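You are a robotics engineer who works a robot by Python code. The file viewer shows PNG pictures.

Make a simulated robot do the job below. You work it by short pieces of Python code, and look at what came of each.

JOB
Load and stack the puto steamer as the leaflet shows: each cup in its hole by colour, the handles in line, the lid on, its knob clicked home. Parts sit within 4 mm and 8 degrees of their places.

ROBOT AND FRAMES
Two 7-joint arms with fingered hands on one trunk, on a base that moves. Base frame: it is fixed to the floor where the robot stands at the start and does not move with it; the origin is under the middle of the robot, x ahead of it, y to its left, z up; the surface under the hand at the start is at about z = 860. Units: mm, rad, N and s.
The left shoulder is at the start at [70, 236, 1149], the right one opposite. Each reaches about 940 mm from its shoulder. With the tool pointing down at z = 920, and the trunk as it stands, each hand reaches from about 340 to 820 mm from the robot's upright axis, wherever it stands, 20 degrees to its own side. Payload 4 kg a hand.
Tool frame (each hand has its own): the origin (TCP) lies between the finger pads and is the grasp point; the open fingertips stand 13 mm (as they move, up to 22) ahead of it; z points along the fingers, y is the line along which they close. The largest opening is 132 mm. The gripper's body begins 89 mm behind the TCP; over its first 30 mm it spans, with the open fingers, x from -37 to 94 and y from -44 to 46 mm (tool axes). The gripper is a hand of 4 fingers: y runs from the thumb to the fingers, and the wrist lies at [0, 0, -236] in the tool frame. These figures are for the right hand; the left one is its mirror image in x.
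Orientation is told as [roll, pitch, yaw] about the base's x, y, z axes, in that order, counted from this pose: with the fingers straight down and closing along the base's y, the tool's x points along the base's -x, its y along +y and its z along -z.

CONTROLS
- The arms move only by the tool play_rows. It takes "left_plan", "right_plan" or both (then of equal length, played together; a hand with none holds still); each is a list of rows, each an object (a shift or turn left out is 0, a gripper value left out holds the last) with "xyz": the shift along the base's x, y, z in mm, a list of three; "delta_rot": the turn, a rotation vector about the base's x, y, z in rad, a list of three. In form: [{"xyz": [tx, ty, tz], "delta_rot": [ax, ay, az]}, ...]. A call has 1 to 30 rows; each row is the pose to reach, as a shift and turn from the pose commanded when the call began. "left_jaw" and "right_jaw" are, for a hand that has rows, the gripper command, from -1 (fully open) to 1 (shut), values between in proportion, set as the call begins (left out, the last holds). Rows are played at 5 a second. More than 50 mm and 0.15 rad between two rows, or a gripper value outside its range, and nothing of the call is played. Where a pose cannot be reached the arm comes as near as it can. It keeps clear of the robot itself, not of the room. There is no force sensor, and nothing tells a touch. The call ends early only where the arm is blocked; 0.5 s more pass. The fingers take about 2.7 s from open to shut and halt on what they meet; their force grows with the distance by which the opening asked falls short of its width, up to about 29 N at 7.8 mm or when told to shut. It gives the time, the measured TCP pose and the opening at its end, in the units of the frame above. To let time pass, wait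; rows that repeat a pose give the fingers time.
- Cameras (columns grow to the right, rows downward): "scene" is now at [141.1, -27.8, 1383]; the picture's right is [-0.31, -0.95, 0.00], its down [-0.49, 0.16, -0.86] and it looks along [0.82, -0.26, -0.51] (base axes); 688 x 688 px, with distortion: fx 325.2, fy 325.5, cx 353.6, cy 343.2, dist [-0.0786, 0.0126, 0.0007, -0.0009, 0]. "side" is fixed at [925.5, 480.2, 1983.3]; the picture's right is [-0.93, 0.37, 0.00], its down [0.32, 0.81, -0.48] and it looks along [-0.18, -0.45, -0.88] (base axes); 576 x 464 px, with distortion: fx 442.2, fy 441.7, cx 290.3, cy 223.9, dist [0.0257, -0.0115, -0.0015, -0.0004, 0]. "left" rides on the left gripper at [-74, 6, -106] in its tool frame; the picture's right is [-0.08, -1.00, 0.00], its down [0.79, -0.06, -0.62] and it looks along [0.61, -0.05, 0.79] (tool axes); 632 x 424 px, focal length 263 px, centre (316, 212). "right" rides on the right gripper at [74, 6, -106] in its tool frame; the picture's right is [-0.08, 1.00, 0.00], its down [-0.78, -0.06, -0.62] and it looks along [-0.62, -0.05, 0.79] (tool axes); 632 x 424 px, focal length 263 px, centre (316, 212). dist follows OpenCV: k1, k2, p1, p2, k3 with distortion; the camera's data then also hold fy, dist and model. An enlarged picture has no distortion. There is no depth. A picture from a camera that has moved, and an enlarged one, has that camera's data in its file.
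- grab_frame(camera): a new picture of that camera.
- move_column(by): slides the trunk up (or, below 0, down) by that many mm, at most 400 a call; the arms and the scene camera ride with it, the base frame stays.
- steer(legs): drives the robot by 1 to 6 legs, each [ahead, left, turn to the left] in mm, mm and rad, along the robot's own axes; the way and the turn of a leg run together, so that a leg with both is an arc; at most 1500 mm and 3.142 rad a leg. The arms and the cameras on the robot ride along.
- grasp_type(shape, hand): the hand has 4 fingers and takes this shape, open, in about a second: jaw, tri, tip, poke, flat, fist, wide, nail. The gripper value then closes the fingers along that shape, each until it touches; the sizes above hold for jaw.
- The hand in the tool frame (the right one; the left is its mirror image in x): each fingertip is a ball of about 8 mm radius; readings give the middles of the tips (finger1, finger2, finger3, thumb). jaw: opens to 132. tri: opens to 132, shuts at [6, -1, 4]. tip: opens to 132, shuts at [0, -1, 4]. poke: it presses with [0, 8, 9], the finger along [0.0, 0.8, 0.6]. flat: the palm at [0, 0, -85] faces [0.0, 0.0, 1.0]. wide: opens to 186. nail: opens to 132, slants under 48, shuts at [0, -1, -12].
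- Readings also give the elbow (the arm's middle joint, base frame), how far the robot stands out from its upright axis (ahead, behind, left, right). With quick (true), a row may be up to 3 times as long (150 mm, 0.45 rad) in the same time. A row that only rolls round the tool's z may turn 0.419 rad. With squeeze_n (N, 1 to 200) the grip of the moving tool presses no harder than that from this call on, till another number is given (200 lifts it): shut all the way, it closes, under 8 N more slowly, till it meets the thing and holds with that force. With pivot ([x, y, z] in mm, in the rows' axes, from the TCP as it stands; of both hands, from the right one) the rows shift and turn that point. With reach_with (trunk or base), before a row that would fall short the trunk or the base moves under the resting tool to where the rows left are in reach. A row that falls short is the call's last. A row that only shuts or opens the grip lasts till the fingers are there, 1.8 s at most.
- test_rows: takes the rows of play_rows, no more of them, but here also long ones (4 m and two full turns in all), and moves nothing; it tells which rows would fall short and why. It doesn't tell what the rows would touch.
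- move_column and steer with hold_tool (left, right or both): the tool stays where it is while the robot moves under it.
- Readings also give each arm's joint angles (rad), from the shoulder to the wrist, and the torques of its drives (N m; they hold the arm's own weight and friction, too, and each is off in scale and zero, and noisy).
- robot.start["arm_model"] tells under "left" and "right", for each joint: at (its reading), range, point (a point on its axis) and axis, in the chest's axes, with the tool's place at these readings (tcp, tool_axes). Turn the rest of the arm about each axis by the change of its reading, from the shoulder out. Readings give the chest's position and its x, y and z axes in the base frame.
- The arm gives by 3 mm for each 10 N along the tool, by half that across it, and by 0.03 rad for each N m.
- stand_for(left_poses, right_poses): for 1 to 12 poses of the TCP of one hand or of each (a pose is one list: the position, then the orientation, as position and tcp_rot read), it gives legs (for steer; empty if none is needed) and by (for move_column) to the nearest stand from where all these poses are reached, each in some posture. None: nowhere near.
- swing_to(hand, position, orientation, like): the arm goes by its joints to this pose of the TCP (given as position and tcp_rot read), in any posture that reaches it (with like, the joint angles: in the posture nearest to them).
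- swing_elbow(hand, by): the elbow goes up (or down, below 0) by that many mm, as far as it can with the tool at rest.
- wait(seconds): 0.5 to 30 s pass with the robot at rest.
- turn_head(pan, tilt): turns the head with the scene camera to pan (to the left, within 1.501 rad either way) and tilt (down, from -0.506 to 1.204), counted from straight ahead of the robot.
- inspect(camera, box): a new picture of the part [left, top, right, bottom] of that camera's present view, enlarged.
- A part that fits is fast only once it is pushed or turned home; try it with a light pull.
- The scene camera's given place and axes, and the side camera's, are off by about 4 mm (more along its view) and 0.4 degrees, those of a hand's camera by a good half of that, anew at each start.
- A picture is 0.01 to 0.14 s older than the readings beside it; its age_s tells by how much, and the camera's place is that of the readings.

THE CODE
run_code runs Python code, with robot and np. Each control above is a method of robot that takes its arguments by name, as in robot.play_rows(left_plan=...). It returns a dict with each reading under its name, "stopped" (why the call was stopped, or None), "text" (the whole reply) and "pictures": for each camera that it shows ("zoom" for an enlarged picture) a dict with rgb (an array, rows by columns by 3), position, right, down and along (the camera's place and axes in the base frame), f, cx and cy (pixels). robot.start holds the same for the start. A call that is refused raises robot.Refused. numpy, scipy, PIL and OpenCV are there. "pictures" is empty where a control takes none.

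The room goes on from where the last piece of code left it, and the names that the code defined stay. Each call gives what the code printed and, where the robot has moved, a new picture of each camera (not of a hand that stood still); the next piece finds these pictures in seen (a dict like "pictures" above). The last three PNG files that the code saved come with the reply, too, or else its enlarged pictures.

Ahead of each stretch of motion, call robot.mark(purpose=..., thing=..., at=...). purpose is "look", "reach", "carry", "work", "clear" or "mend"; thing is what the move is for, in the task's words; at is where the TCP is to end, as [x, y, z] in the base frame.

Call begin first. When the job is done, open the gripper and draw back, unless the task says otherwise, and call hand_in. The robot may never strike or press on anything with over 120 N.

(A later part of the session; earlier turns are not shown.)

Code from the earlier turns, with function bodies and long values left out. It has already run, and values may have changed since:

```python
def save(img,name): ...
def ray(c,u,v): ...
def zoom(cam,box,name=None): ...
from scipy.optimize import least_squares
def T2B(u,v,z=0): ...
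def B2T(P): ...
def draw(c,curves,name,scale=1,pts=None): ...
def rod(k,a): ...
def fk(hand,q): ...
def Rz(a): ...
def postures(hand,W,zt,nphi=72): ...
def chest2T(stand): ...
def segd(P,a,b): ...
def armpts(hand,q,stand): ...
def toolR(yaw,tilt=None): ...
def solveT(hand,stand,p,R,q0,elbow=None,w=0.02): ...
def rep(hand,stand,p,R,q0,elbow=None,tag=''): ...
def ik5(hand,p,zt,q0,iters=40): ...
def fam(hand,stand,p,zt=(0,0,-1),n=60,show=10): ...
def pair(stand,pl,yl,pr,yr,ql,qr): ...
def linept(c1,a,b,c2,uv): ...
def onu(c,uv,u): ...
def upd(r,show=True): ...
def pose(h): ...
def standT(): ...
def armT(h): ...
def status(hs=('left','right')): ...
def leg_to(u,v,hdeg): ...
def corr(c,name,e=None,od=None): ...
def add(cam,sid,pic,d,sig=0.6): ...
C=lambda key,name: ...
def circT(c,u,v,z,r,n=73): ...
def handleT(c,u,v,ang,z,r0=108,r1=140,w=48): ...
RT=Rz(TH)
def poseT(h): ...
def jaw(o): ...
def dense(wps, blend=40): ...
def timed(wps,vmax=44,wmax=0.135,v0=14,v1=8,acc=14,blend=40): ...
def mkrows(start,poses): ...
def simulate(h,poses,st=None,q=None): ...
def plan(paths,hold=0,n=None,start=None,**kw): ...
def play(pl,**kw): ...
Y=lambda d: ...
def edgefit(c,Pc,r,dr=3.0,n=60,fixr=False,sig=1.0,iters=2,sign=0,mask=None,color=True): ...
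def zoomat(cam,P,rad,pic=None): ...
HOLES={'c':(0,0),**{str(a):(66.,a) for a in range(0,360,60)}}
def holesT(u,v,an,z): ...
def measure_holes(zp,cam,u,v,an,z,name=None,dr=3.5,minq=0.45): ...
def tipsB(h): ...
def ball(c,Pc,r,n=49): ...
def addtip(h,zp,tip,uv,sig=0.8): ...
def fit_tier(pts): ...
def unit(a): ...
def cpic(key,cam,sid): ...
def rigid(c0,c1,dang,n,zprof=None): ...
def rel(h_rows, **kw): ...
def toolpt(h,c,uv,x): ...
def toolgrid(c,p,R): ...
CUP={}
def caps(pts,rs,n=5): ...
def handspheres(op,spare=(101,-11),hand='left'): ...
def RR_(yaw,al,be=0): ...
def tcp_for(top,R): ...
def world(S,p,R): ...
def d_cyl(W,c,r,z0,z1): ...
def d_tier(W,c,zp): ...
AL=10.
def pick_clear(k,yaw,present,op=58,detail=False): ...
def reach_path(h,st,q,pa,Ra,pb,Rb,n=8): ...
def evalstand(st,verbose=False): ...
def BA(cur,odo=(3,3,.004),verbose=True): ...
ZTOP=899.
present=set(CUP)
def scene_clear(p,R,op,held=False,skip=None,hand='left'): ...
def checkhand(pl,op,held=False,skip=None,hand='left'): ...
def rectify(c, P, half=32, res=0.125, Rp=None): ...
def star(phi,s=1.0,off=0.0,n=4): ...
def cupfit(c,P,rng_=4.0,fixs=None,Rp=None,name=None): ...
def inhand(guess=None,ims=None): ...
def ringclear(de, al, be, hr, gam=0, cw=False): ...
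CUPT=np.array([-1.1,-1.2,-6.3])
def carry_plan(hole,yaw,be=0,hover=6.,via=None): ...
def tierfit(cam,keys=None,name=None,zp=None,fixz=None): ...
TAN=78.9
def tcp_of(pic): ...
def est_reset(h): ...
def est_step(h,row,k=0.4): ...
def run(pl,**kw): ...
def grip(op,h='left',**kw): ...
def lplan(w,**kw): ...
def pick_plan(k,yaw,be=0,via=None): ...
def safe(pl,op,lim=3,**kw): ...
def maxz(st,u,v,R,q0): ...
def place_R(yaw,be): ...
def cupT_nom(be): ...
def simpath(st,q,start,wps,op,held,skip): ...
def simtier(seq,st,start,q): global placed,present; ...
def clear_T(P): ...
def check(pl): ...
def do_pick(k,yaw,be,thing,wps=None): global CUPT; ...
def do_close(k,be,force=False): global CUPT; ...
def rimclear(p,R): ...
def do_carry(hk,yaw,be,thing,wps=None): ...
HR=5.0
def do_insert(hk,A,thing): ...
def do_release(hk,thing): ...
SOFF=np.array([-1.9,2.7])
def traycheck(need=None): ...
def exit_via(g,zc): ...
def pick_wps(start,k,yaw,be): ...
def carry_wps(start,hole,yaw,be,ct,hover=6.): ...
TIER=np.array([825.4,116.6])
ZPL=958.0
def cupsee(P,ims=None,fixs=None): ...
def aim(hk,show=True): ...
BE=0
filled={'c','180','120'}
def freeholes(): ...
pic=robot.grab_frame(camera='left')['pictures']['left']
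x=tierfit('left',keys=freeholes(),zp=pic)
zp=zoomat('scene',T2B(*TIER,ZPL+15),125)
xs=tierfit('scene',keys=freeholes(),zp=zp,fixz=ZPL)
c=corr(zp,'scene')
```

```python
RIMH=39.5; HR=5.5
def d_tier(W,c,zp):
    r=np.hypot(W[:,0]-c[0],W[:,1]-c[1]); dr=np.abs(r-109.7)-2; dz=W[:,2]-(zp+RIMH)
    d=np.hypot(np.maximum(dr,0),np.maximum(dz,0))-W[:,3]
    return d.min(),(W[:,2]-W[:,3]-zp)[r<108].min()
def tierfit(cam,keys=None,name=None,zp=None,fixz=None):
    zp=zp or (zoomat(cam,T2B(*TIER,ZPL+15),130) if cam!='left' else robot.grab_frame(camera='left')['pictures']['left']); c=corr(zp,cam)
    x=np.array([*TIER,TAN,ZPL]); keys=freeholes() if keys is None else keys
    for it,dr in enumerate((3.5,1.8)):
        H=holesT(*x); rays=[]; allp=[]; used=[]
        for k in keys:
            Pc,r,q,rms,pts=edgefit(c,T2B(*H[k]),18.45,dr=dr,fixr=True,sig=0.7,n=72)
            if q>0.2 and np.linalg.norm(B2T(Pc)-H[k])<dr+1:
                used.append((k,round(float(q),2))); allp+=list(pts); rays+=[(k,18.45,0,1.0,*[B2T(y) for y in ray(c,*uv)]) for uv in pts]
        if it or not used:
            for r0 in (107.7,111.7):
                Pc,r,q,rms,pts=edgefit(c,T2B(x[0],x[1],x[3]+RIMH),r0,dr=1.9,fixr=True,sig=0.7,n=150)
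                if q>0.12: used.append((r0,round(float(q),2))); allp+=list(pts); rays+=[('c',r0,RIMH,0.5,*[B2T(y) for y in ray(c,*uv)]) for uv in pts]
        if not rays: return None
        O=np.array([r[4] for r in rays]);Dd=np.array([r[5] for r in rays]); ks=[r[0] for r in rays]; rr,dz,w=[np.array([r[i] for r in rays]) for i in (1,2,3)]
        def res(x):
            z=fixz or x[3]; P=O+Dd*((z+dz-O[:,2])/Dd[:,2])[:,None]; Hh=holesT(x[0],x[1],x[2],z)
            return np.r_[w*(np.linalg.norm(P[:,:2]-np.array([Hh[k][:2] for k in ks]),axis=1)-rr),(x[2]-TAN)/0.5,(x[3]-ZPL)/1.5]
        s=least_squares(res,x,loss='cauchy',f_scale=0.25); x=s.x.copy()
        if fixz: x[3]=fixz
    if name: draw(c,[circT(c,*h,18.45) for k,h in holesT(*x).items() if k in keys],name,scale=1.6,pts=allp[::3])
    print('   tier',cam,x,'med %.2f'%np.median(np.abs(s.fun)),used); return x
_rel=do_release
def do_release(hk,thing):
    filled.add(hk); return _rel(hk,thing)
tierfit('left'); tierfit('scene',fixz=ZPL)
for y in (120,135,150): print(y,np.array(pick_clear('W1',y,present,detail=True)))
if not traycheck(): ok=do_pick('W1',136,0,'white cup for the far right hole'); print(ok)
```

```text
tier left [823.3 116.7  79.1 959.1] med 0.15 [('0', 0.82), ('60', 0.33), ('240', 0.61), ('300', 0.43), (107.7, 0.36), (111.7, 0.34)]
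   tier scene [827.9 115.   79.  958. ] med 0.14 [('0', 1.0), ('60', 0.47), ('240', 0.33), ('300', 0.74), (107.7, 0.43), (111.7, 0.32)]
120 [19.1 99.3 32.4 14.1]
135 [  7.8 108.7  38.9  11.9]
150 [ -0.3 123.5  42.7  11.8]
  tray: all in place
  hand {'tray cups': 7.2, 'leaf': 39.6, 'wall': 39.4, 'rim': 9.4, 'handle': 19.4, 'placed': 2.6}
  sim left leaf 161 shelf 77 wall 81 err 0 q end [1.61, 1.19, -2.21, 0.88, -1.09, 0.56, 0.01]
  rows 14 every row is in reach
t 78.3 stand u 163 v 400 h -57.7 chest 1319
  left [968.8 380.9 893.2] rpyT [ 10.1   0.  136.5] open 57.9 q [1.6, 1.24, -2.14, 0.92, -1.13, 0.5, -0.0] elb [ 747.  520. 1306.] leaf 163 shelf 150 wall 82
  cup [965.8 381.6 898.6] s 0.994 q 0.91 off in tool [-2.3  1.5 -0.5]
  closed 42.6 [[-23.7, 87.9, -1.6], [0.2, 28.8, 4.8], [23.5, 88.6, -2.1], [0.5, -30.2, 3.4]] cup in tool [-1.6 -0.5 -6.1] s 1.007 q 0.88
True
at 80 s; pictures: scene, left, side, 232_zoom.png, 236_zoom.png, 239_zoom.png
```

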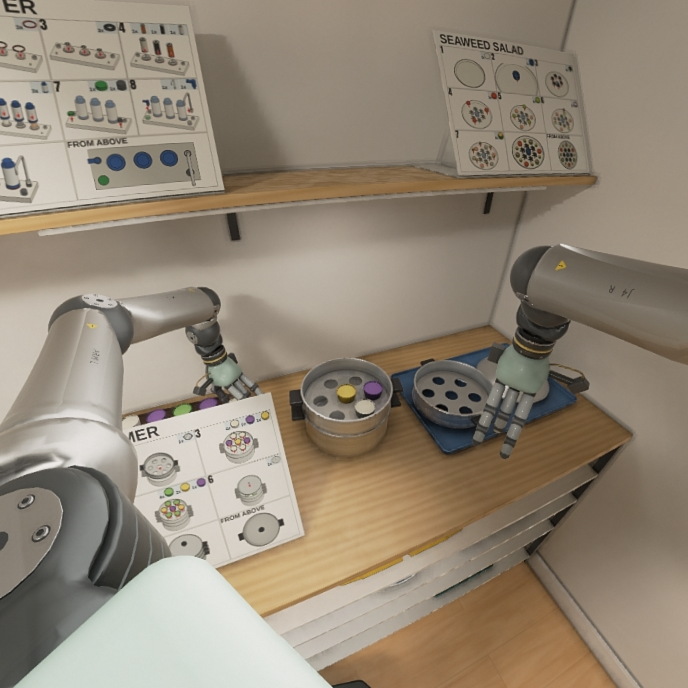

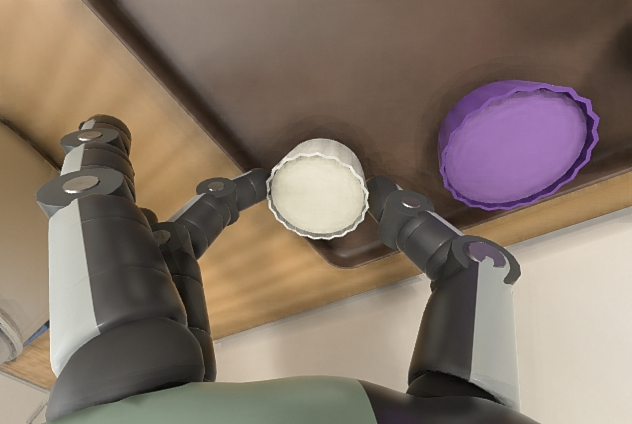

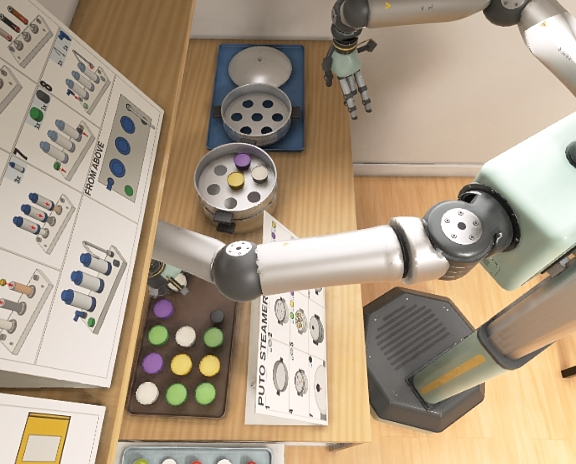

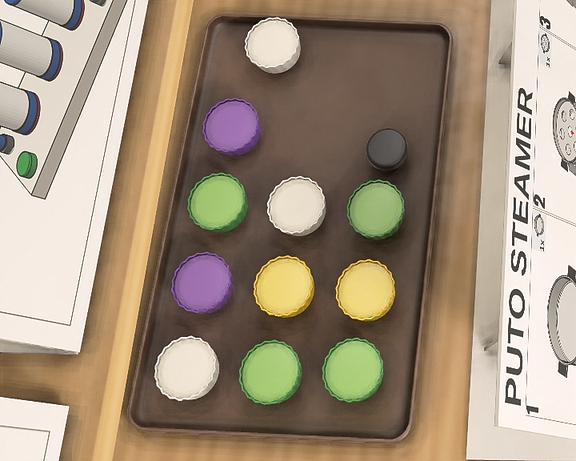

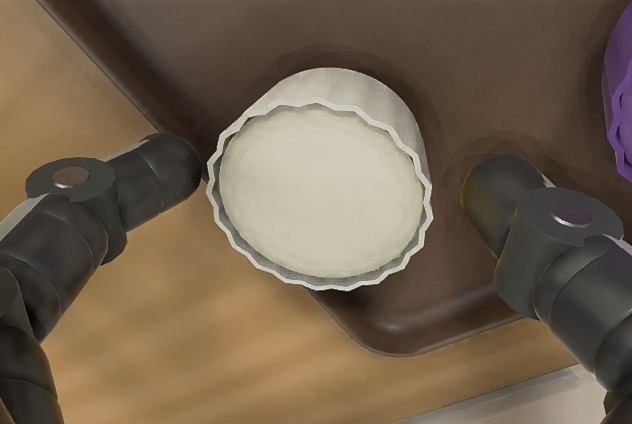

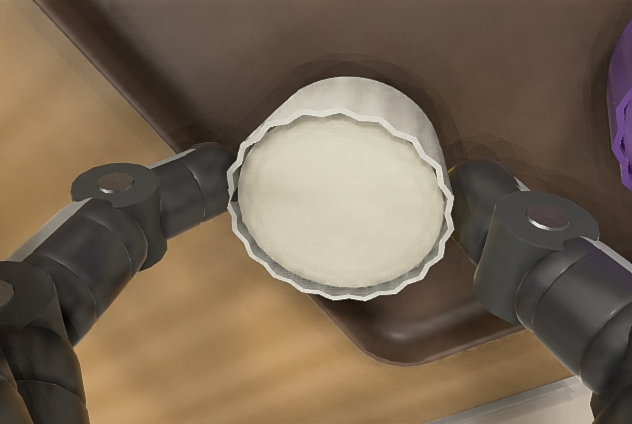

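```python
PINCH=np.array([0,-2.0,4.2])
BE=0
if do_carry('240',TAN+60,0,'white cup to the far right hole'):
    A=aim('240'); print(do_insert('240',A,'white cup'))
zp=zoomat('scene',T2B(*TIER,ZPL+15),125); save(zp['rgb'],'o2.png')
```

```text
hand {'tray cups': 10.8, 'leaf': 85.1, 'wall': 39.0, 'rim': 9.4, 'handle': 19.0, 'placed': 14.9}
  sim left leaf 165 shelf 66 wall 81 err 0 q end [1.68, 0.66, -2.02, 0.74, -1.28, 0.53, 0.42]
  rows 14 every row is in reach
t 84.2 stand u 163 v 400 h -57.7 chest 1317
  left [876.1  72.1 990.9] rpyT [ 11.9  -0.1 138.8] open 42.9 q [1.74, 0.72, -2.07, 0.89, -1.23, 0.52, 0.51] elb [ 727.  342. 1349.] leaf 206 shelf 107 wall 173
  tips [[-23.4, 88.9, -2.0], [-0.1, 28.1, 5.2], [23.1, 88.2, -1.6], [0.5, -30.2, 3.4]]
  cup [875.5  75.5 996.5] in tool [-1.6 -0.6 -6.3] s 1.005 q 0.74
   tier left [823.1 117.3  79.  957. ] med 0.10 [('240', 0.24), ('300', 0.99), (107.7, 0.22), (111.7, 0.35)]
  correction [-2.  -0.7] dz -10.0 clear rim/plate/cups [[2.6, 4.1, 10.2], [2.2, 3.7, 9.5], [8.2, 2.8, 7.4]]
t 85.3 stand u 163 v 400 h -57.7 chest 1317
  left [874.3  72.5 981.8] rpyT [ 11.7   0.1 138.8] open 42.9 q [1.72, 0.72, -2.06, 0.9, -1.22, 0.51, 0.52] elb [ 728.  343. 1343.] leaf 199 shelf 115 wall 174
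  cup [874.8  76.5 988.3] in tool [-1.6 -0.6 -6.3] s 1.005 q 0.79
   tier left [825.1 118.3  79.4 959.2] med 0.12 [('240', 0.31), ('300', 0.97), (107.7, 0.22), (111.7, 0.31)]
  correction [ 1.  -0.4] dz 0.4 clear rim/plate/cups [[2.8, 4.2, 10.4], [2.2, 3.9, 9.7], [8.1, 2.9, 7.6]]
   tier left [825.  118.3  79.2 959.2] med 0.10 [('300', 0.99), (107.7, 0.27), (111.7, 0.33)]
  seated: off [-0.4  0.7] s 0.991 q 0.97 height off -0.9
True
at 87 s; pictures: scene, left, side, o1.png, o2.png
```

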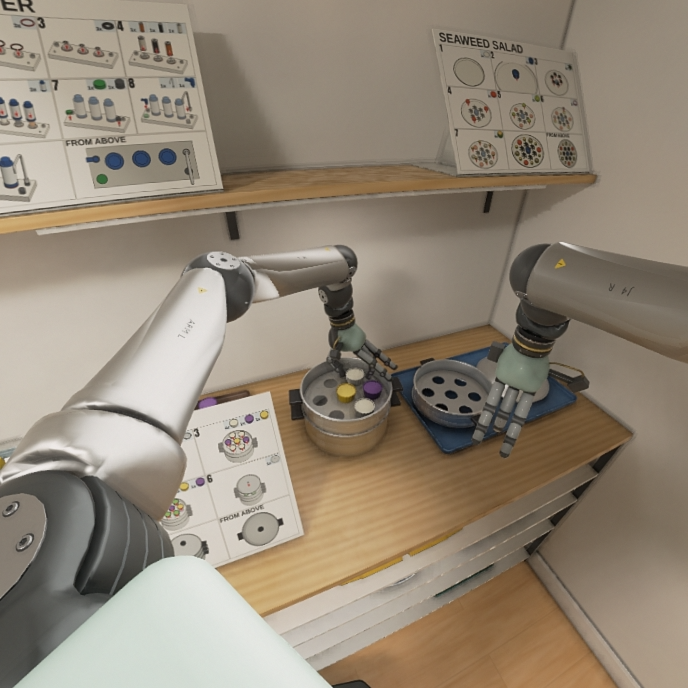

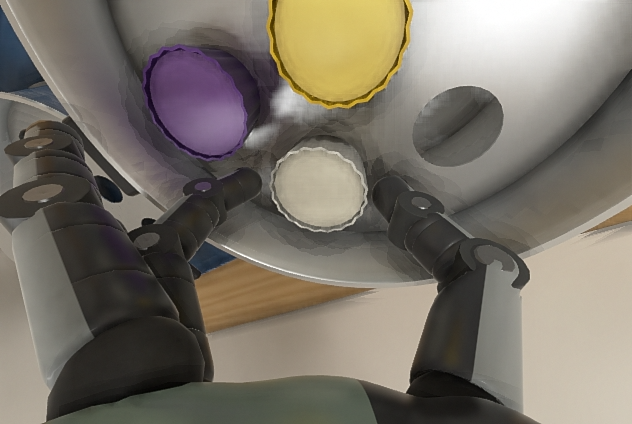

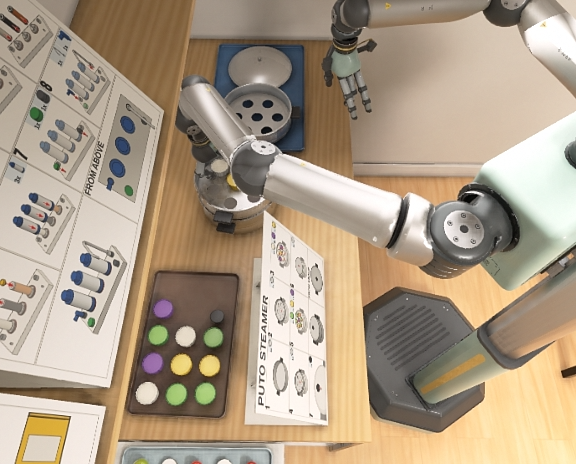

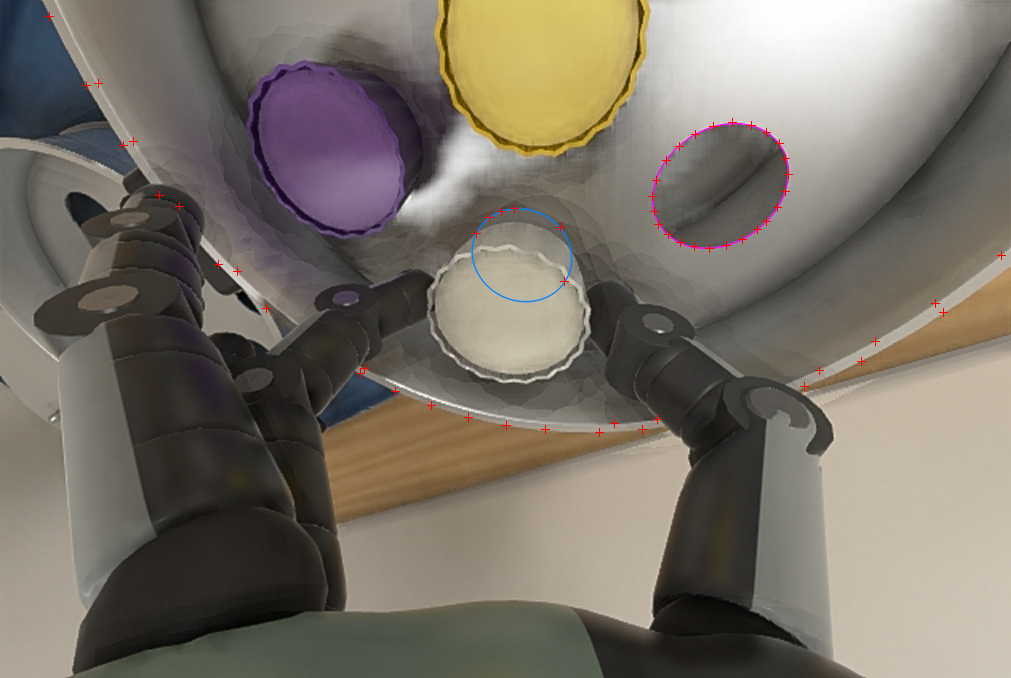

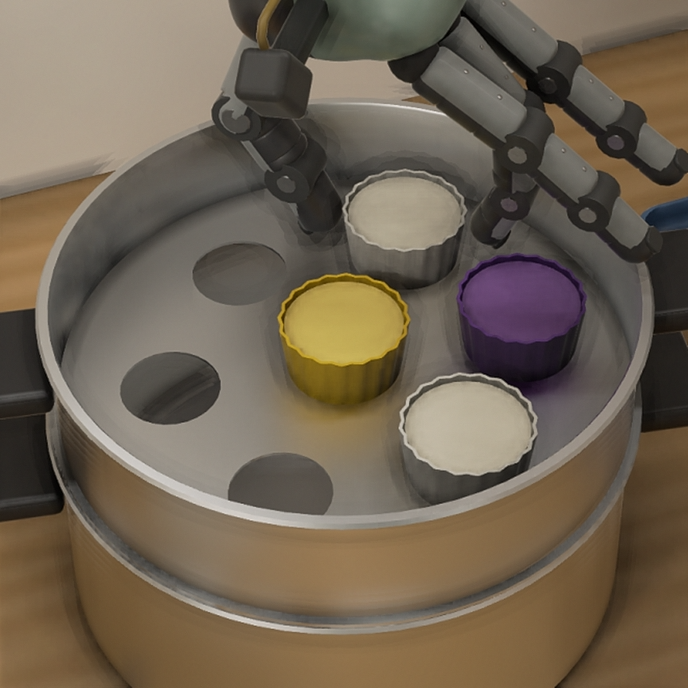

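```python
def pick_clear(k,yaw,be=0,op=58):
    R=RR_(yaw,AL,be); p=tcp_for([*CUP[k],ZTOP],R); m=scene_clear(p,R,op,skip=k); W=world(np.vstack(handspheres(op,(102.5,-11.6))),p,R)
    e=np.minimum(np.minimum(np.abs(W[:,0]-1040),np.abs(W[:,0]-812)),np.minimum(np.abs(W[:,1]-349),np.abs(W[:,1]-704)))
    dt=(np.hypot(np.maximum(e-3,0),np.maximum(W[:,2]-876,0))-W[:,3]).min()
    W2=world(handspheres(44,(86,-1))[1],p,R); ds=min([d_cyl(W2,CUP[j],24.5,865,ZTOP) for j in present if j not in(k,'K')]+[99])
    return np.array([m['tray cups'],m['leaf'],m['wall'],dt,ds])
for y in (130,135,140,145): print(y,pick_clear('W4',y,8))
if not traycheck(): ok=do_pick('W4',139,8,'white cup for the near left hole'); print(ok)
```

```text
130 [ 13.  128.3  20.5   4.1   1.1]
135 [ 12.  132.2  24.8   6.   -0.8]
140 [ 11.8 136.8  27.4   6.4  -0.8]
145 [  8.4 142.   27.3   4.7  -0.8]
  tray: all in place
  hand {'tray cups': 12.3, 'leaf': 80.3, 'wall': 27.5, 'rim': 9.2, 'handle': 23.5, 'placed': 2.8}
  sim left leaf 135 shelf 73 wall 77 err 0 q end [1.48, 1.49, -2.44, 0.59, -0.76, 0.95, -0.22]
  rows 19 every row is in reach
t 91.8 stand u 163 v 400 h -57.7 chest 1315
  left [997.5 658.8 894. ] rpyT [ 10.1   7.7 140.3] open 57.7 q [1.25, 1.49, -2.12, 0.53, -0.92, 0.92, -0.38] elb [ 719.  613. 1281.] leaf 134 shelf 177 wall 79
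  cup [997.5 659.2 899.2] s 1.006 q 0.84 off in tool [-1.5  0.4  0.4]
  closed 43.3 [[-22.5, 95.2, -5.7], [-0.4, 28.2, 5.2], [23.6, 94.6, -6.1], [0.3, -31.8, 3.0]] cup in tool [ 0.  -0.9 -5.7] s 1.006 q 0.85
True
at 93 s; pictures: scene, left, side, 257_zoom.png, 261_zoom.png, 264_zoom.png
```

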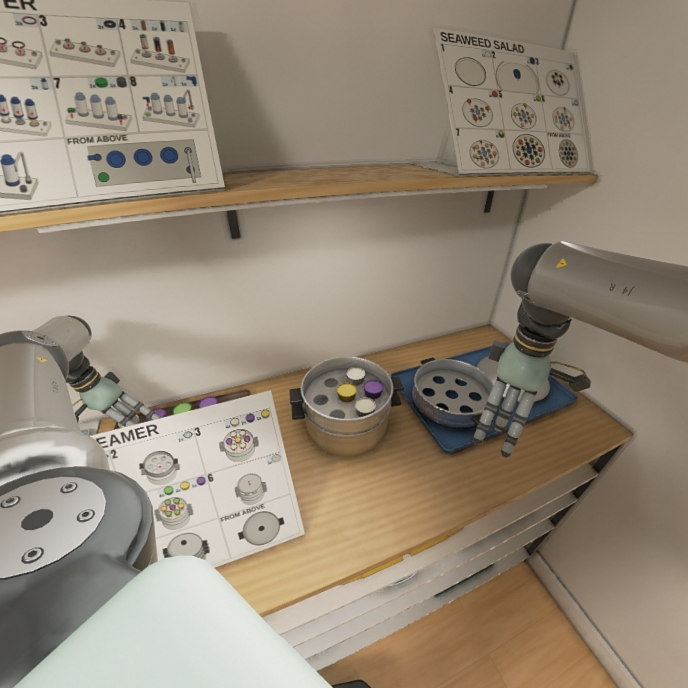

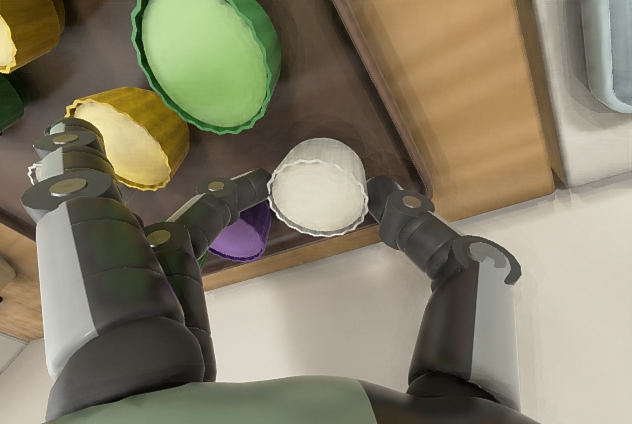

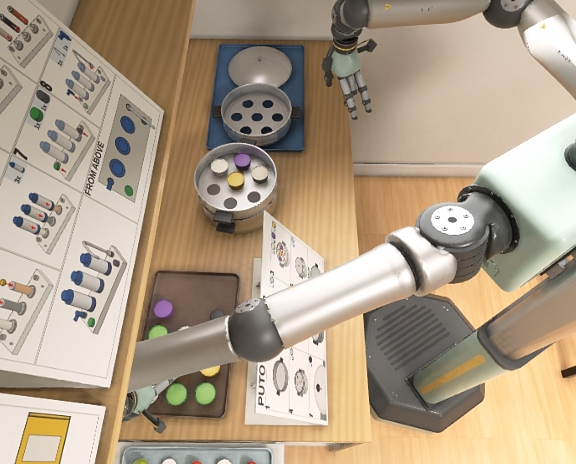

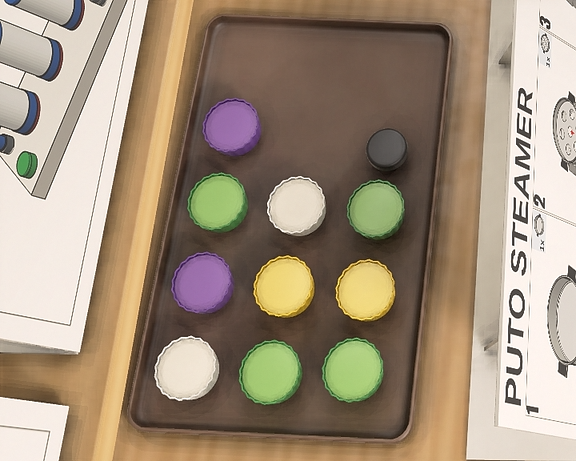

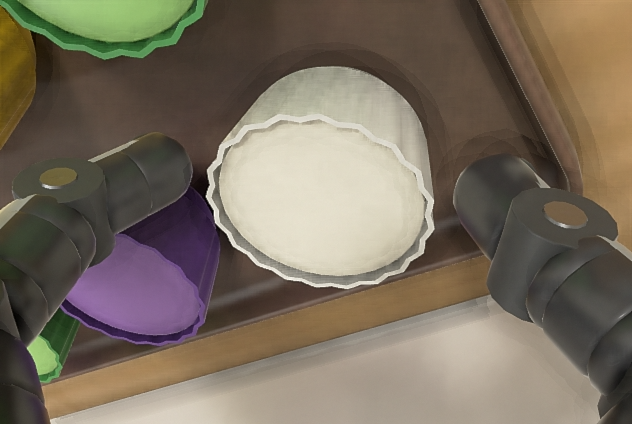

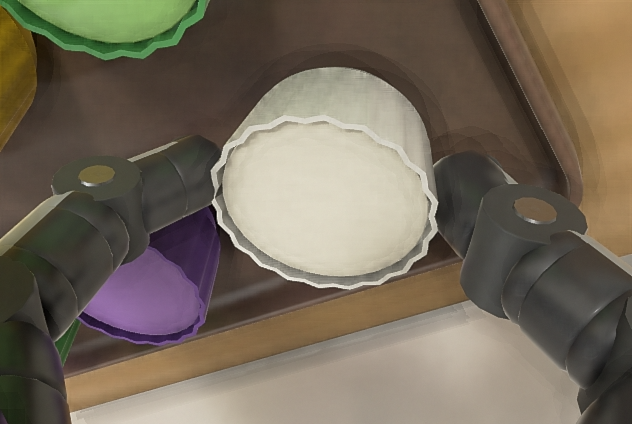

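```python
BE=8
if do_carry('60',TAN+60,8,'white cup to the near left hole'):
    A=aim('60'); print(do_insert('60',A,'white cup'))
traycheck()
zp=zoomat('scene',T2B(*TIER,ZPL+15),125); save(zp['rgb'],'o2.png')
```

```text
hand {'tray cups': 14.9, 'leaf': 7.6, 'wall': 26.1, 'rim': 9.7, 'handle': 18.7, 'placed': 13.5}
  sim left leaf 127 shelf 73 wall 78 err 0 q end [1.5, 1.23, -1.54, 1.75, -1.29, 0.01, 0.83]
  rows 19 every row is in reach
t 98.2 stand u 163 v 400 h -57.7 chest 1313
  left [773.5 157.8 993.5] rpyT [ 12.3   7.8 140.8] open 42.9 q [1.72, 1.24, -1.81, 1.82, -1.22, 0.05, 0.89] elb [ 748.  519. 1326.] leaf 125 shelf 150 wall 297
  tips [[-23.1, 88.0, -1.9], [-0.4, 28.2, 5.2], [23.8, 88.9, -1.9], [0.3, -31.8, 3.0]]
  cup [774.1 160.1 996.4] in tool [-0.3 -0.5 -5.6] s 1.001 q 0.51
   tier left [823.8 117.5  78.9 957.2] med 0.13 [('0', 0.32), ('60', 0.46), ('300', 0.71), (107.7, 0.45), (111.7, 0.29)]
  correction [0.7 1.7] dz -9.7 clear rim/plate/cups [[3.9, 4.7, 8.8], [6.8, 4.4, 7.8], [8.7, 3.5, 5.2]]
t 99.1 stand u 163 v 400 h -57.7 chest 1313
  left [775.  160.4 983.8] rpyT [ 12.3   7.8 140.8] open 42.9 q [1.7, 1.24, -1.81, 1.81, -1.2, 0.04, 0.87] elb [ 748.  520. 1323.] leaf 118 shelf 154 wall 296
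  cup [775.8 162.9 987.9] in tool [-0.2 -0.6 -5.5] s 0.999 q 0.53
   tier left [825.1 117.1  78.8 956.2] med 0.18 [('60', 0.32), ('300', 0.62), (107.7, 0.33), (111.7, 0.17)]
  correction [ 0.5 -1.3] dz -2.1 clear rim/plate/cups [[3.9, 4.8, 8.9], [6.8, 4.5, 8.0], [8.7, 3.6, 5.4]]
   tier left [823.9 117.9  78.8 957.5] med 0.19 [('0', 0.33), ('300', 0.67), (107.7, 0.39), (111.7, 0.36)]
  seated: off [0.9 1.1] s 0.989 q 0.81 height off -1.0
True
  tray: all in place
at 101 s; pictures: scene, left, side, o1.png, o2.png
```

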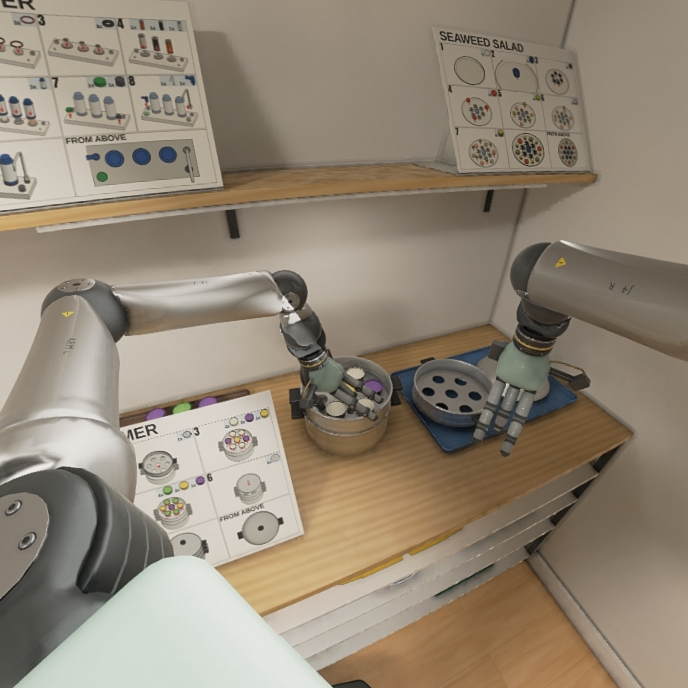

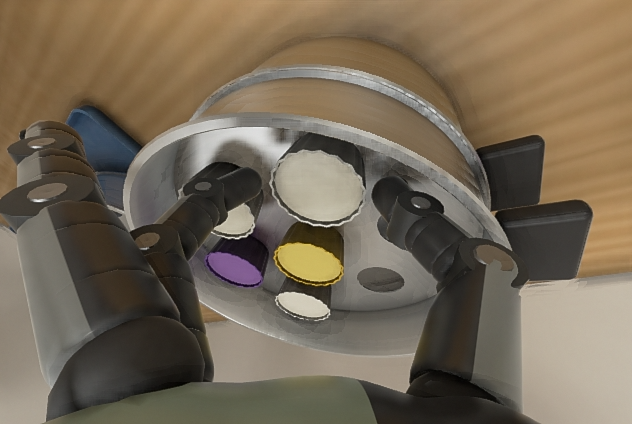

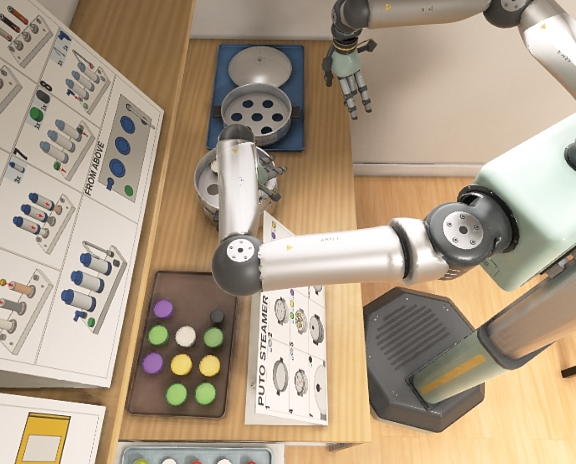

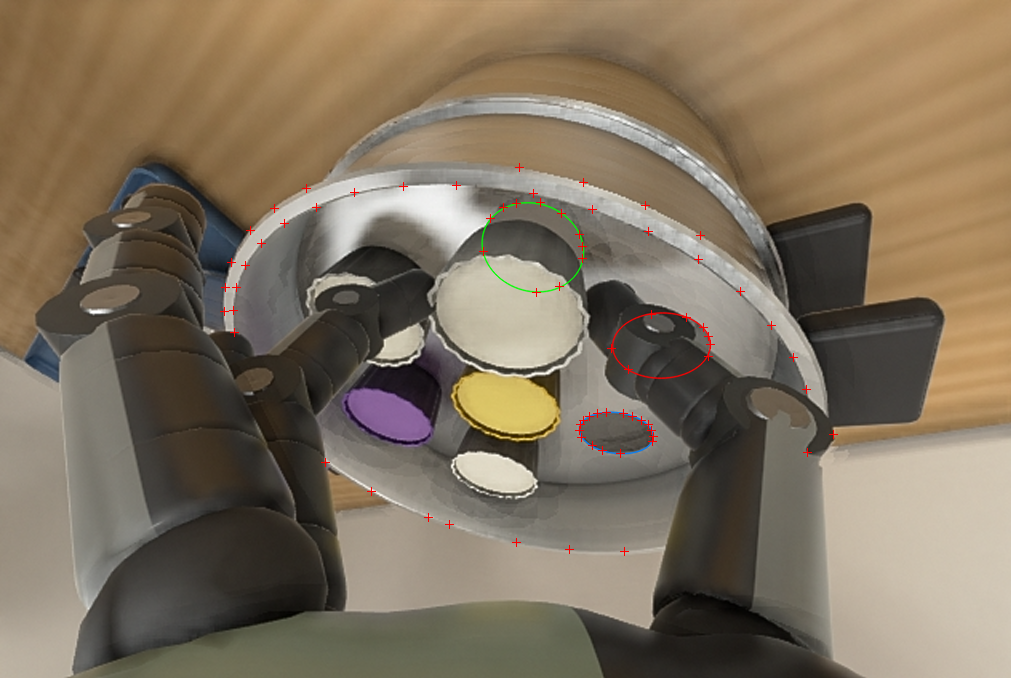

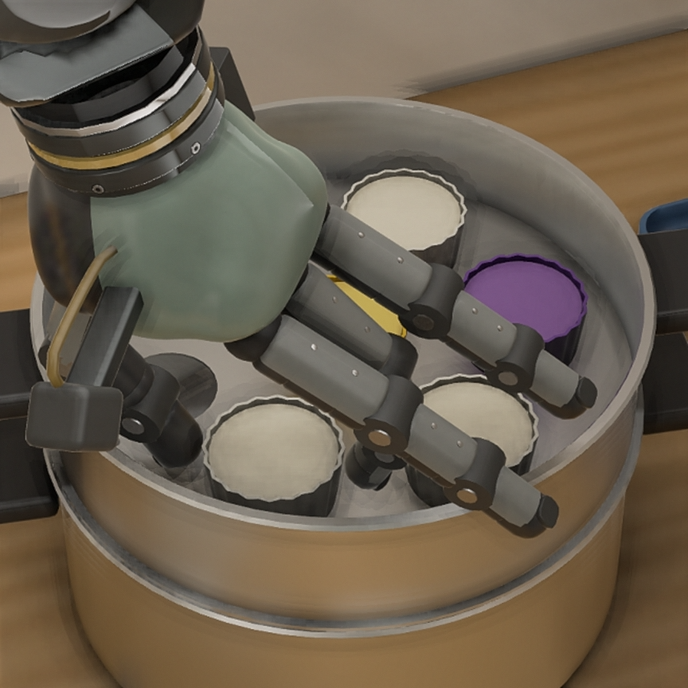

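```python
def exit_via(g,zc):
    d=np.array([0.5,0.866]) if g[0]>890 else np.array([0.38,0.925])
    return [(np.r_[TIER+d*170,zc],None,45)]+([(np.r_[max(g[0]-5,900),g[1]*0.35+400*0.65,962],None,50)] if g[1]>500 else [])
for y in (130,135,140): print(y,pick_clear('W3',y,0))
BE=0
if do_pick('W3',136,0,'white cup for the far hole'):
    if do_carry('300',TAN+120,0,'white cup to the far hole'):
        A=aim('300'); print(do_insert('300',A,'white cup'))
traycheck()
zp=zoomat('scene',T2B(*TIER,ZPL+15),125); save(zp['rgb'],'o2.png')
```

```text
130 [ 8.6 72.2 78.4 42.7 11.8]
135 [ 9.6 75.2 80.7 44.6 16.9]
140 [ 5.7 78.9 83.3 47.1 22. ]
  hand {'tray cups': 8.9, 'leaf': 10.5, 'wall': 81.2, 'rim': 9.1, 'handle': 19.1, 'placed': 3.0}
  sim left leaf 129 shelf 77 wall 123 err 0 q end [1.66, 1.59, -2.08, 1.11, -1.23, 0.35, -0.22]
  rows 15 every row is in reach
t 104.1 stand u 163 v 400 h -57.7 chest 1313
  left [926.3 525.9 892.5] rpyT [ 10.    0.  135.9] open 57.8 q [1.56, 1.62, -1.96, 1.15, -1.24, 0.33, -0.22] elb [ 701.  646. 1300.] leaf 145 shelf 167 wall 125
  cup [926.4 527.9 899. ] s 1.002 q 0.96 off in tool [-0.6  0.7 -0.3]
  closed 43.8 [[-23.0, 92.4, -4.9], [-0.4, 28.8, 5.1], [23.6, 93.6, -5.0], [0.1, -32.1, 2.5]] cup in tool [-0.3 -0.9 -6.2] s 1.004 q 0.94
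  hand {'tray cups': 10.9, 'leaf': 70.3, 'wall': 80.1, 'rim': 9.6, 'handle': 23.6, 'placed': 13.9}
  sim left leaf 149 shelf 70 wall 122 err 0 q end [1.63, 1.05, -1.72, 1.29, -1.28, 0.05, 1.6]
  rows 15 every row is in reach
t 109.1 stand u 163 v 400 h -57.7 chest 1316
  left [886.4 137.1 990.7] rpyT [  11.9    0.1 -161.3] open 43.5 q [1.72, 1.06, -1.86, 1.37, -1.22, 0.08, 1.66] elb [ 751.  458. 1335.] leaf 193 shelf 112 wall 208
  tips [[-22.7, 86.4, -0.6], [-0.4, 28.8, 5.1], [22.4, 89.2, -2.8], [0.1, -32.1, 2.5]]
  cup [887.4 140.8 997. ] in tool [-0.1 -0.7 -6.2] s 1.002 q 0.64
   tier left [822.9 116.7  78.9 958.8] med 0.09 [('0', 1.0), ('300', 0.36), (107.7, 0.29), (111.7, 0.34)]
  correction [-2.5 -1.7] dz -8.7 clear rim/plate/cups [[3.6, 4.1, 9.0], [2.8, 3.8, 8.5], [8.6, 2.9, 6.2]]
t 110.4 stand u 163 v 400 h -57.7 chest 1316
  left [885.2 135.  982.1] rpyT [  11.9    0.1 -161.3] open 43.5 q [1.71, 1.06, -1.86, 1.37, -1.2, 0.08, 1.66] elb [ 751.  456. 1332.] leaf 189 shelf 120 wall 210
  cup [885.5 137.5 988.4] in tool [-0.1 -0.7 -6.2] s 1.003 q 0.60
   tier left [828.5 114.6  83.9 957.3] med 0.11 [('0', 1.0), ('300', 0.38), (107.7, 0.23), (111.7, 0.13)]
  correction [2.8 5. ] dz -1.6 clear rim/plate/cups [[-0.3, 4.0, 10.2], [6.6, 3.7, 11.5], [8.2, 2.8, 9.2]]
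CHECK before release [2.8 5. ] -1.6020258502747993
False
  tray: all in place
at 110 s; pictures: scene, left, side, o1.png, o2.png
```

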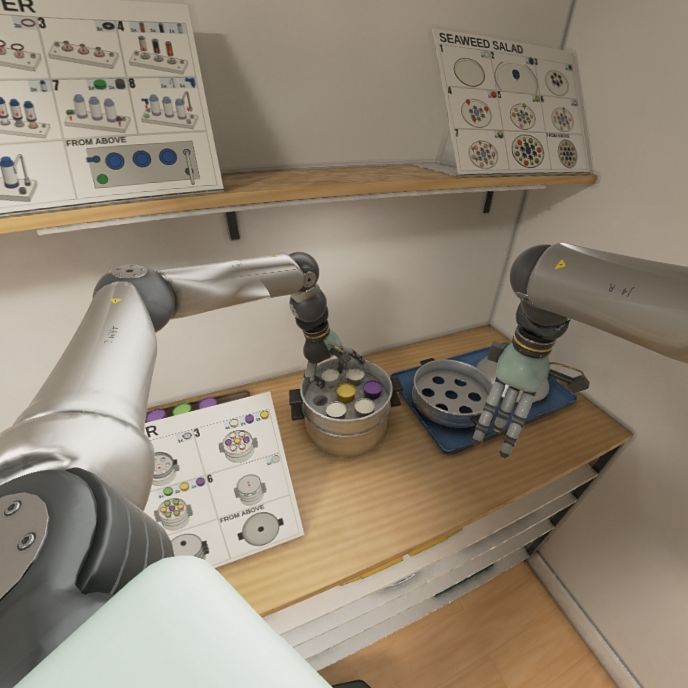

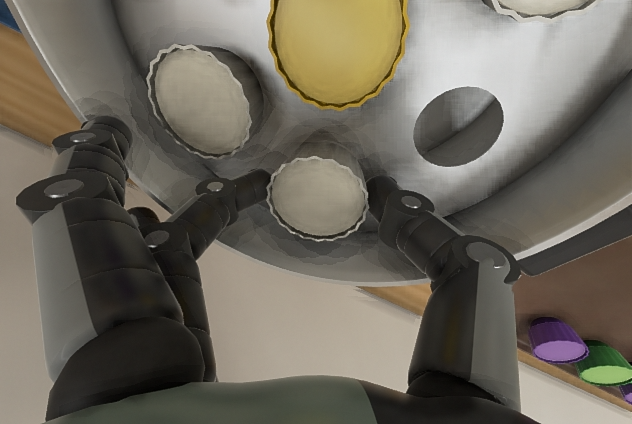

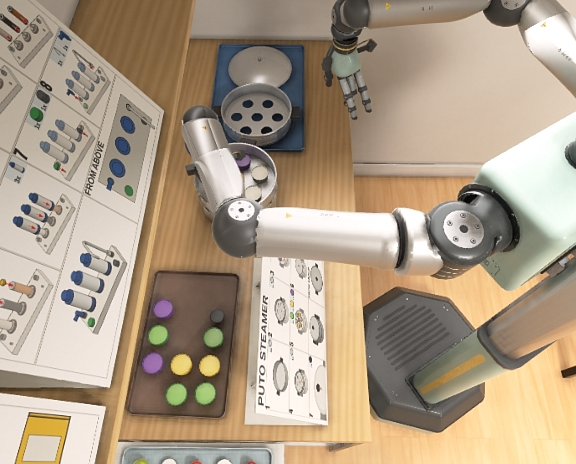

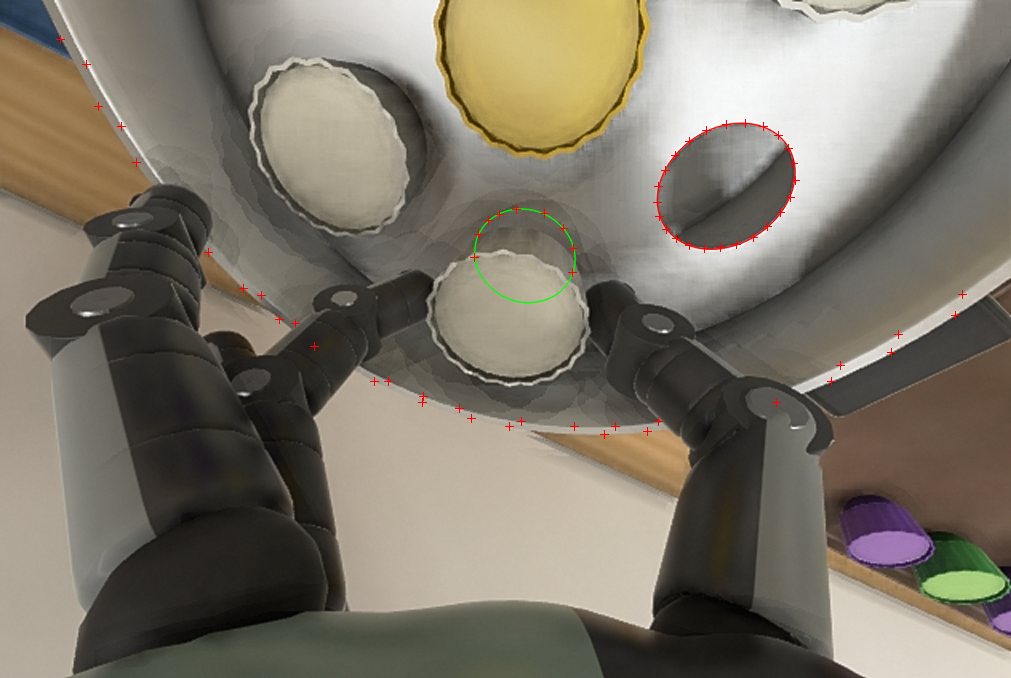

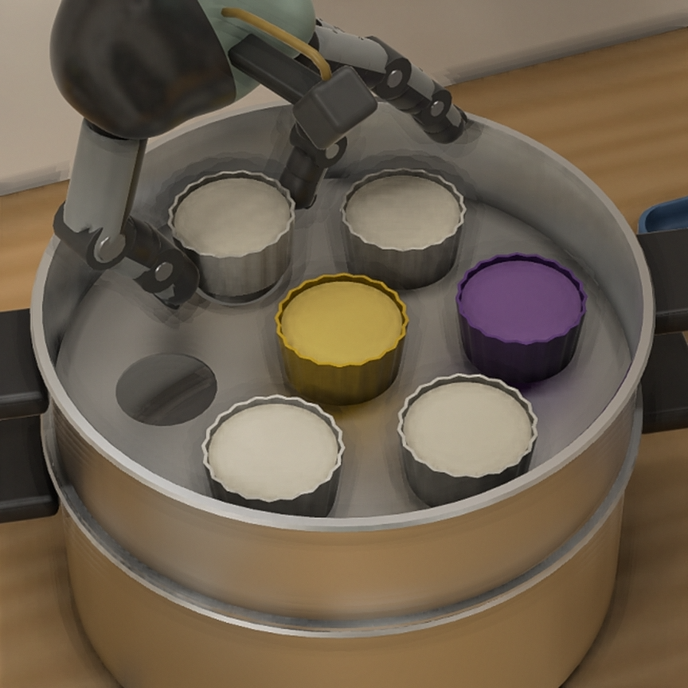

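```python
import inspect as _i
def tierfit(cam,keys=None,name=None,zp=None,fixz=None):
    zp=zp or (zoomat(cam,T2B(*TIER,ZPL+15),130) if cam!='left' else robot.grab_frame(camera='left')['pictures']['left']); c=corr(zp,cam)
    x=np.array([*TIER,TAN,ZPL]); keys=freeholes() if keys is None else keys
    for it,dr in enumerate((3.5,1.8)):
        H=holesT(*x); rays=[]; allp=[]; used=[]; good=0
        for k in keys:
            Pc,r,q,rms,pts=edgefit(c,T2B(*H[k]),18.45,dr=dr,fixr=True,sig=0.7,n=72)
            if q>0.2 and np.linalg.norm(B2T(Pc)-H[k])<dr+1:
                good+=q>0.5; used.append((k,round(float(q),2))); allp+=list(pts); rays+=[(k,18.45,0,1.0,*[B2T(y) for y in ray(c,*uv)]) for uv in pts]
        if it or not good:
            for r0 in (107.7,111.7):
                Pc,r,q,rms,pts=edgefit(c,T2B(x[0],x[1],x[3]+RIMH),r0,dr=1.9 if it else 3.0,fixr=True,sig=0.7,n=150)
                if q>0.12: used.append((r0,round(float(q),2))); allp+=list(pts); rays+=[('c',r0,RIMH,0.5,*[B2T(y) for y in ray(c,*uv)]) for uv in pts]
        if not rays: return None
        O=np.array([r[4] for r in rays]);Dd=np.array([r[5] for r in rays]); ks=[r[0] for r in rays]; rr,dz,w=[np.array([r[i] for r in rays]) for i in (1,2,3)]
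        def res(x):
            z=fixz or x[3]; P=O+Dd*((z+dz-O[:,2])/Dd[:,2])[:,None]; Hh=holesT(x[0],x[1],x[2] if good>=2 else TAN,z)
            return np.r_[w*(np.linalg.norm(P[:,:2]-np.array([Hh[k][:2] for k in ks]),axis=1)-rr),(x[2]-TAN)/0.5,np.full(4,(x[3]-ZPL)/8)]
        s=least_squares(res,x,loss='cauchy',f_scale=0.25); x=s.x.copy()
        if fixz: x[3]=fixz
    if name: draw(c,[circT(c,*h,18.45) for k,h in holesT(*x).items() if k in keys],name,scale=1.6,pts=allp[::3])
    print('   tier',cam,x,'med %.2f'%np.median(np.abs(s.fun)),used); return x
def do_insert(hk,A,thing):
    ok,d,dz=A
    if not ok: print('NOT OK'); return False
    rows=[{'xyz':(RT@np.array([d[0]*f,d[1]*f,z])).round(2).tolist()} for f,z in ((0.8,-1.5),(1,dz*0.4),(1,dz*0.8),(1,dz))]
    r=upd(robot.play_rows(left_plan=rows)); est_step('left',rows[-1]); status(('left',)); filled.add(hk)
    ok,d2,dz2=aim(hk,show=False)
    if np.linalg.norm(d2)>2.6 or dz2<-2.5: print('CHECK before release',d2,dz2); return False
    return do_release(hk,thing)
filled.add('300'); ok,d2,dz2=aim('300',show=False); tierfit('scene',fixz=ZPL)
if np.linalg.norm(d2)<2.6: print(do_release('300','white cup'))
zp=zoomat('scene',T2B(*TIER,ZPL+15),125); save(zp['rgb'],'o2.png')
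```

```text
cup [885.5 137.5 988.3] in tool [-0.1 -0.7 -6.2] s 1.002 q 0.60
   tier left [822.6 115.   78.9 958.2] med 0.13 [('0', 1.0), (107.7, 0.3), (111.7, 0.34)]
  correction [-1.  0.] dz -0.6 clear rim/plate/cups [[3.6, 4.0, 9.0], [3.1, 3.8, 8.5], [8.9, 2.8, 6.2]]
   tier scene [827.9 115.1  78.9 958. ] med 0.15 [('0', 0.86), (107.7, 0.61), (111.7, 0.55)]
   tier left [822.6 114.9  78.9 958.2] med 0.13 [('0', 1.0), (107.7, 0.3), (111.7, 0.33)]
  seated: off [0.9 0.3] s 0.991 q 0.93 height off -0.9
True
at 112 s; pictures: scene, left, side, o2.png
```

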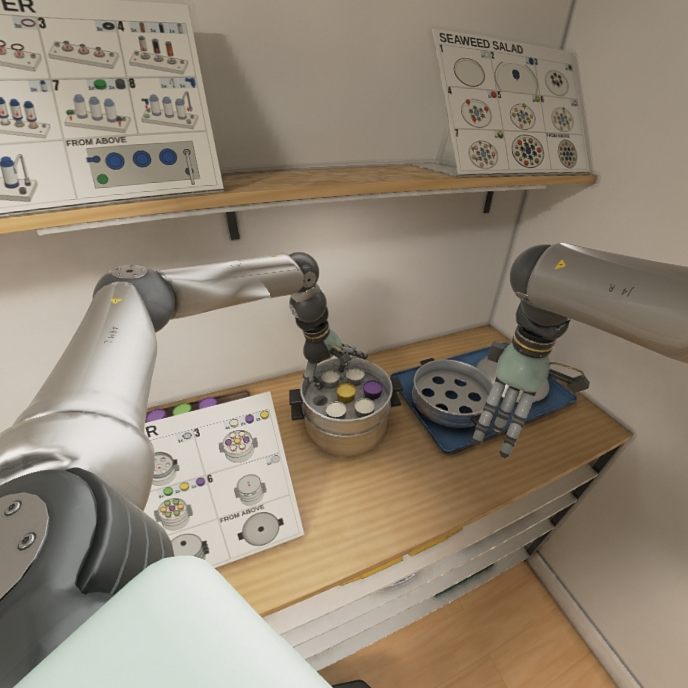

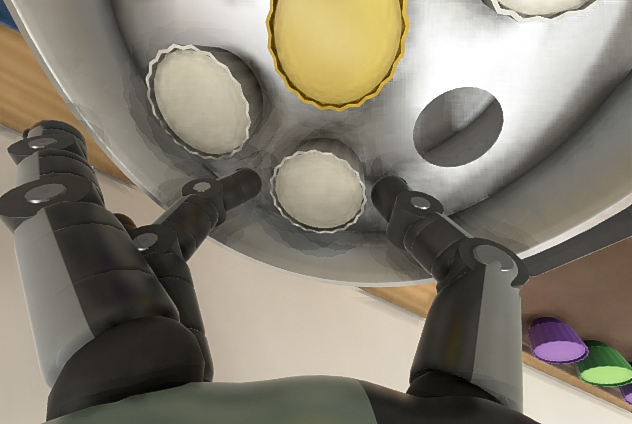

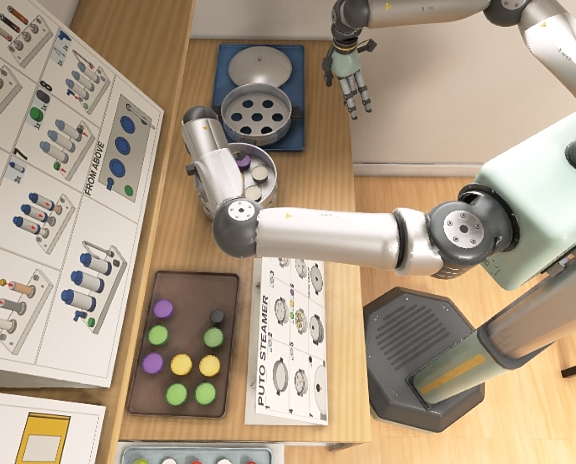

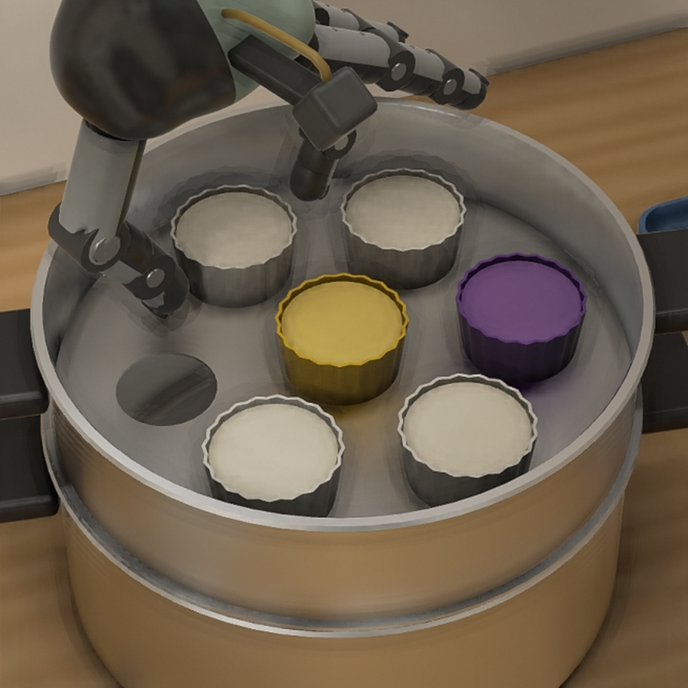

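```python
for y in (130,135,140,145): print(y,pick_clear('P3',y,8))
BE=8
if do_pick('P3',138,8,'purple cup for the left-handle hole'):
    if do_carry('0',TAN+2,8,'purple cup to the left-handle hole'):
        A=aim('0'); print(A)
traycheck()
zp=zoomat('scene',T2B(*TIER,ZPL+15),125); save(zp['rgb'],'o2.png')
```

```text
130 [ 13.3 126.7  22.3   5.6  10.3]
135 [ 15.1 130.6  26.6   7.6  14.9]
140 [ 11.8 135.2  29.2   9.7  11.3]
145 [  8.4 140.4  29.1  12.1   7.9]
  hand {'tray cups': 13.1, 'leaf': 68.6, 'wall': 29.3, 'rim': 8.0, 'handle': 22.9, 'placed': 2.8}
  sim left leaf 144 shelf 78 wall 80 err 0 q end [1.52, 1.5, -2.21, 0.72, -0.99, 0.71, -0.32]
  rows 16 every row is in reach
t 116.0 stand u 163 v 400 h -57.7 chest 1316
  left [994.4 591.9 894.9] rpyT [ 10.    8.  139.7] open 58.8 q [1.39, 1.53, -2.0, 0.74, -1.04, 0.64, -0.36] elb [ 714.  622. 1294.] leaf 144 shelf 167 wall 82
  cup [995.4 593.2 898.9] s 0.999 q 0.71 off in tool [-1.   0.7  0.2]
  closed 43.7 [[-22.1, 96.3, -6.1], [0.2, 29.1, 5.1], [22.8, 98.0, -7.7], [-0.4, -31.8, 2.7]] cup in tool [ 0.4 -1.1 -5.1] s 0.998 q 0.68
  hand {'tray cups': 15.9, 'leaf': 71.4, 'wall': 26.7, 'rim': 10.0, 'handle': 18.7, 'placed': 10.1}
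  sim left leaf 148 shelf 67 wall 73 err 0 q end [1.78, 1.02, -2.0, 1.24, -1.35, 0.43, -0.49]
  rows 16 every row is in reach
t 121.0 stand u 163 v 400 h -57.7 chest 1320
  left [837.  180.3 991.9] rpyT [12.4  8.  82.3] open 43.7 q [1.85, 1.03, -2.09, 1.31, -1.3, 0.46, -0.44] elb [ 748.  453. 1358.] leaf 196 shelf 103 wall 188
  tips [[-22.9, 87.7, -0.9], [0.0, 27.9, 4.3], [23.2, 87.2, -0.5], [-0.4, -31.8, 2.7]]
  cup [838.8 179.7 997. ] in tool [ 1.2 -1.4 -5.1] s 1.015 q 0.41
   tier left [826.2 116.5  78.9 958.2] med 0.11 [('0', 0.49), (107.7, 0.48), (111.7, 0.31)]
  correction [1.4 1.6] dz -9.3 clear rim/plate/cups [[3.9, 5.1, 5.7], [7.6, 4.8, 5.3], [7.0, 3.9, 4.0]]
(np.True_, array([1.4, 1.6]), np.float64(-9.316878103735235))
  tray: all in place
at 121 s; pictures: scene, left, side, o1.png, o2.png
```

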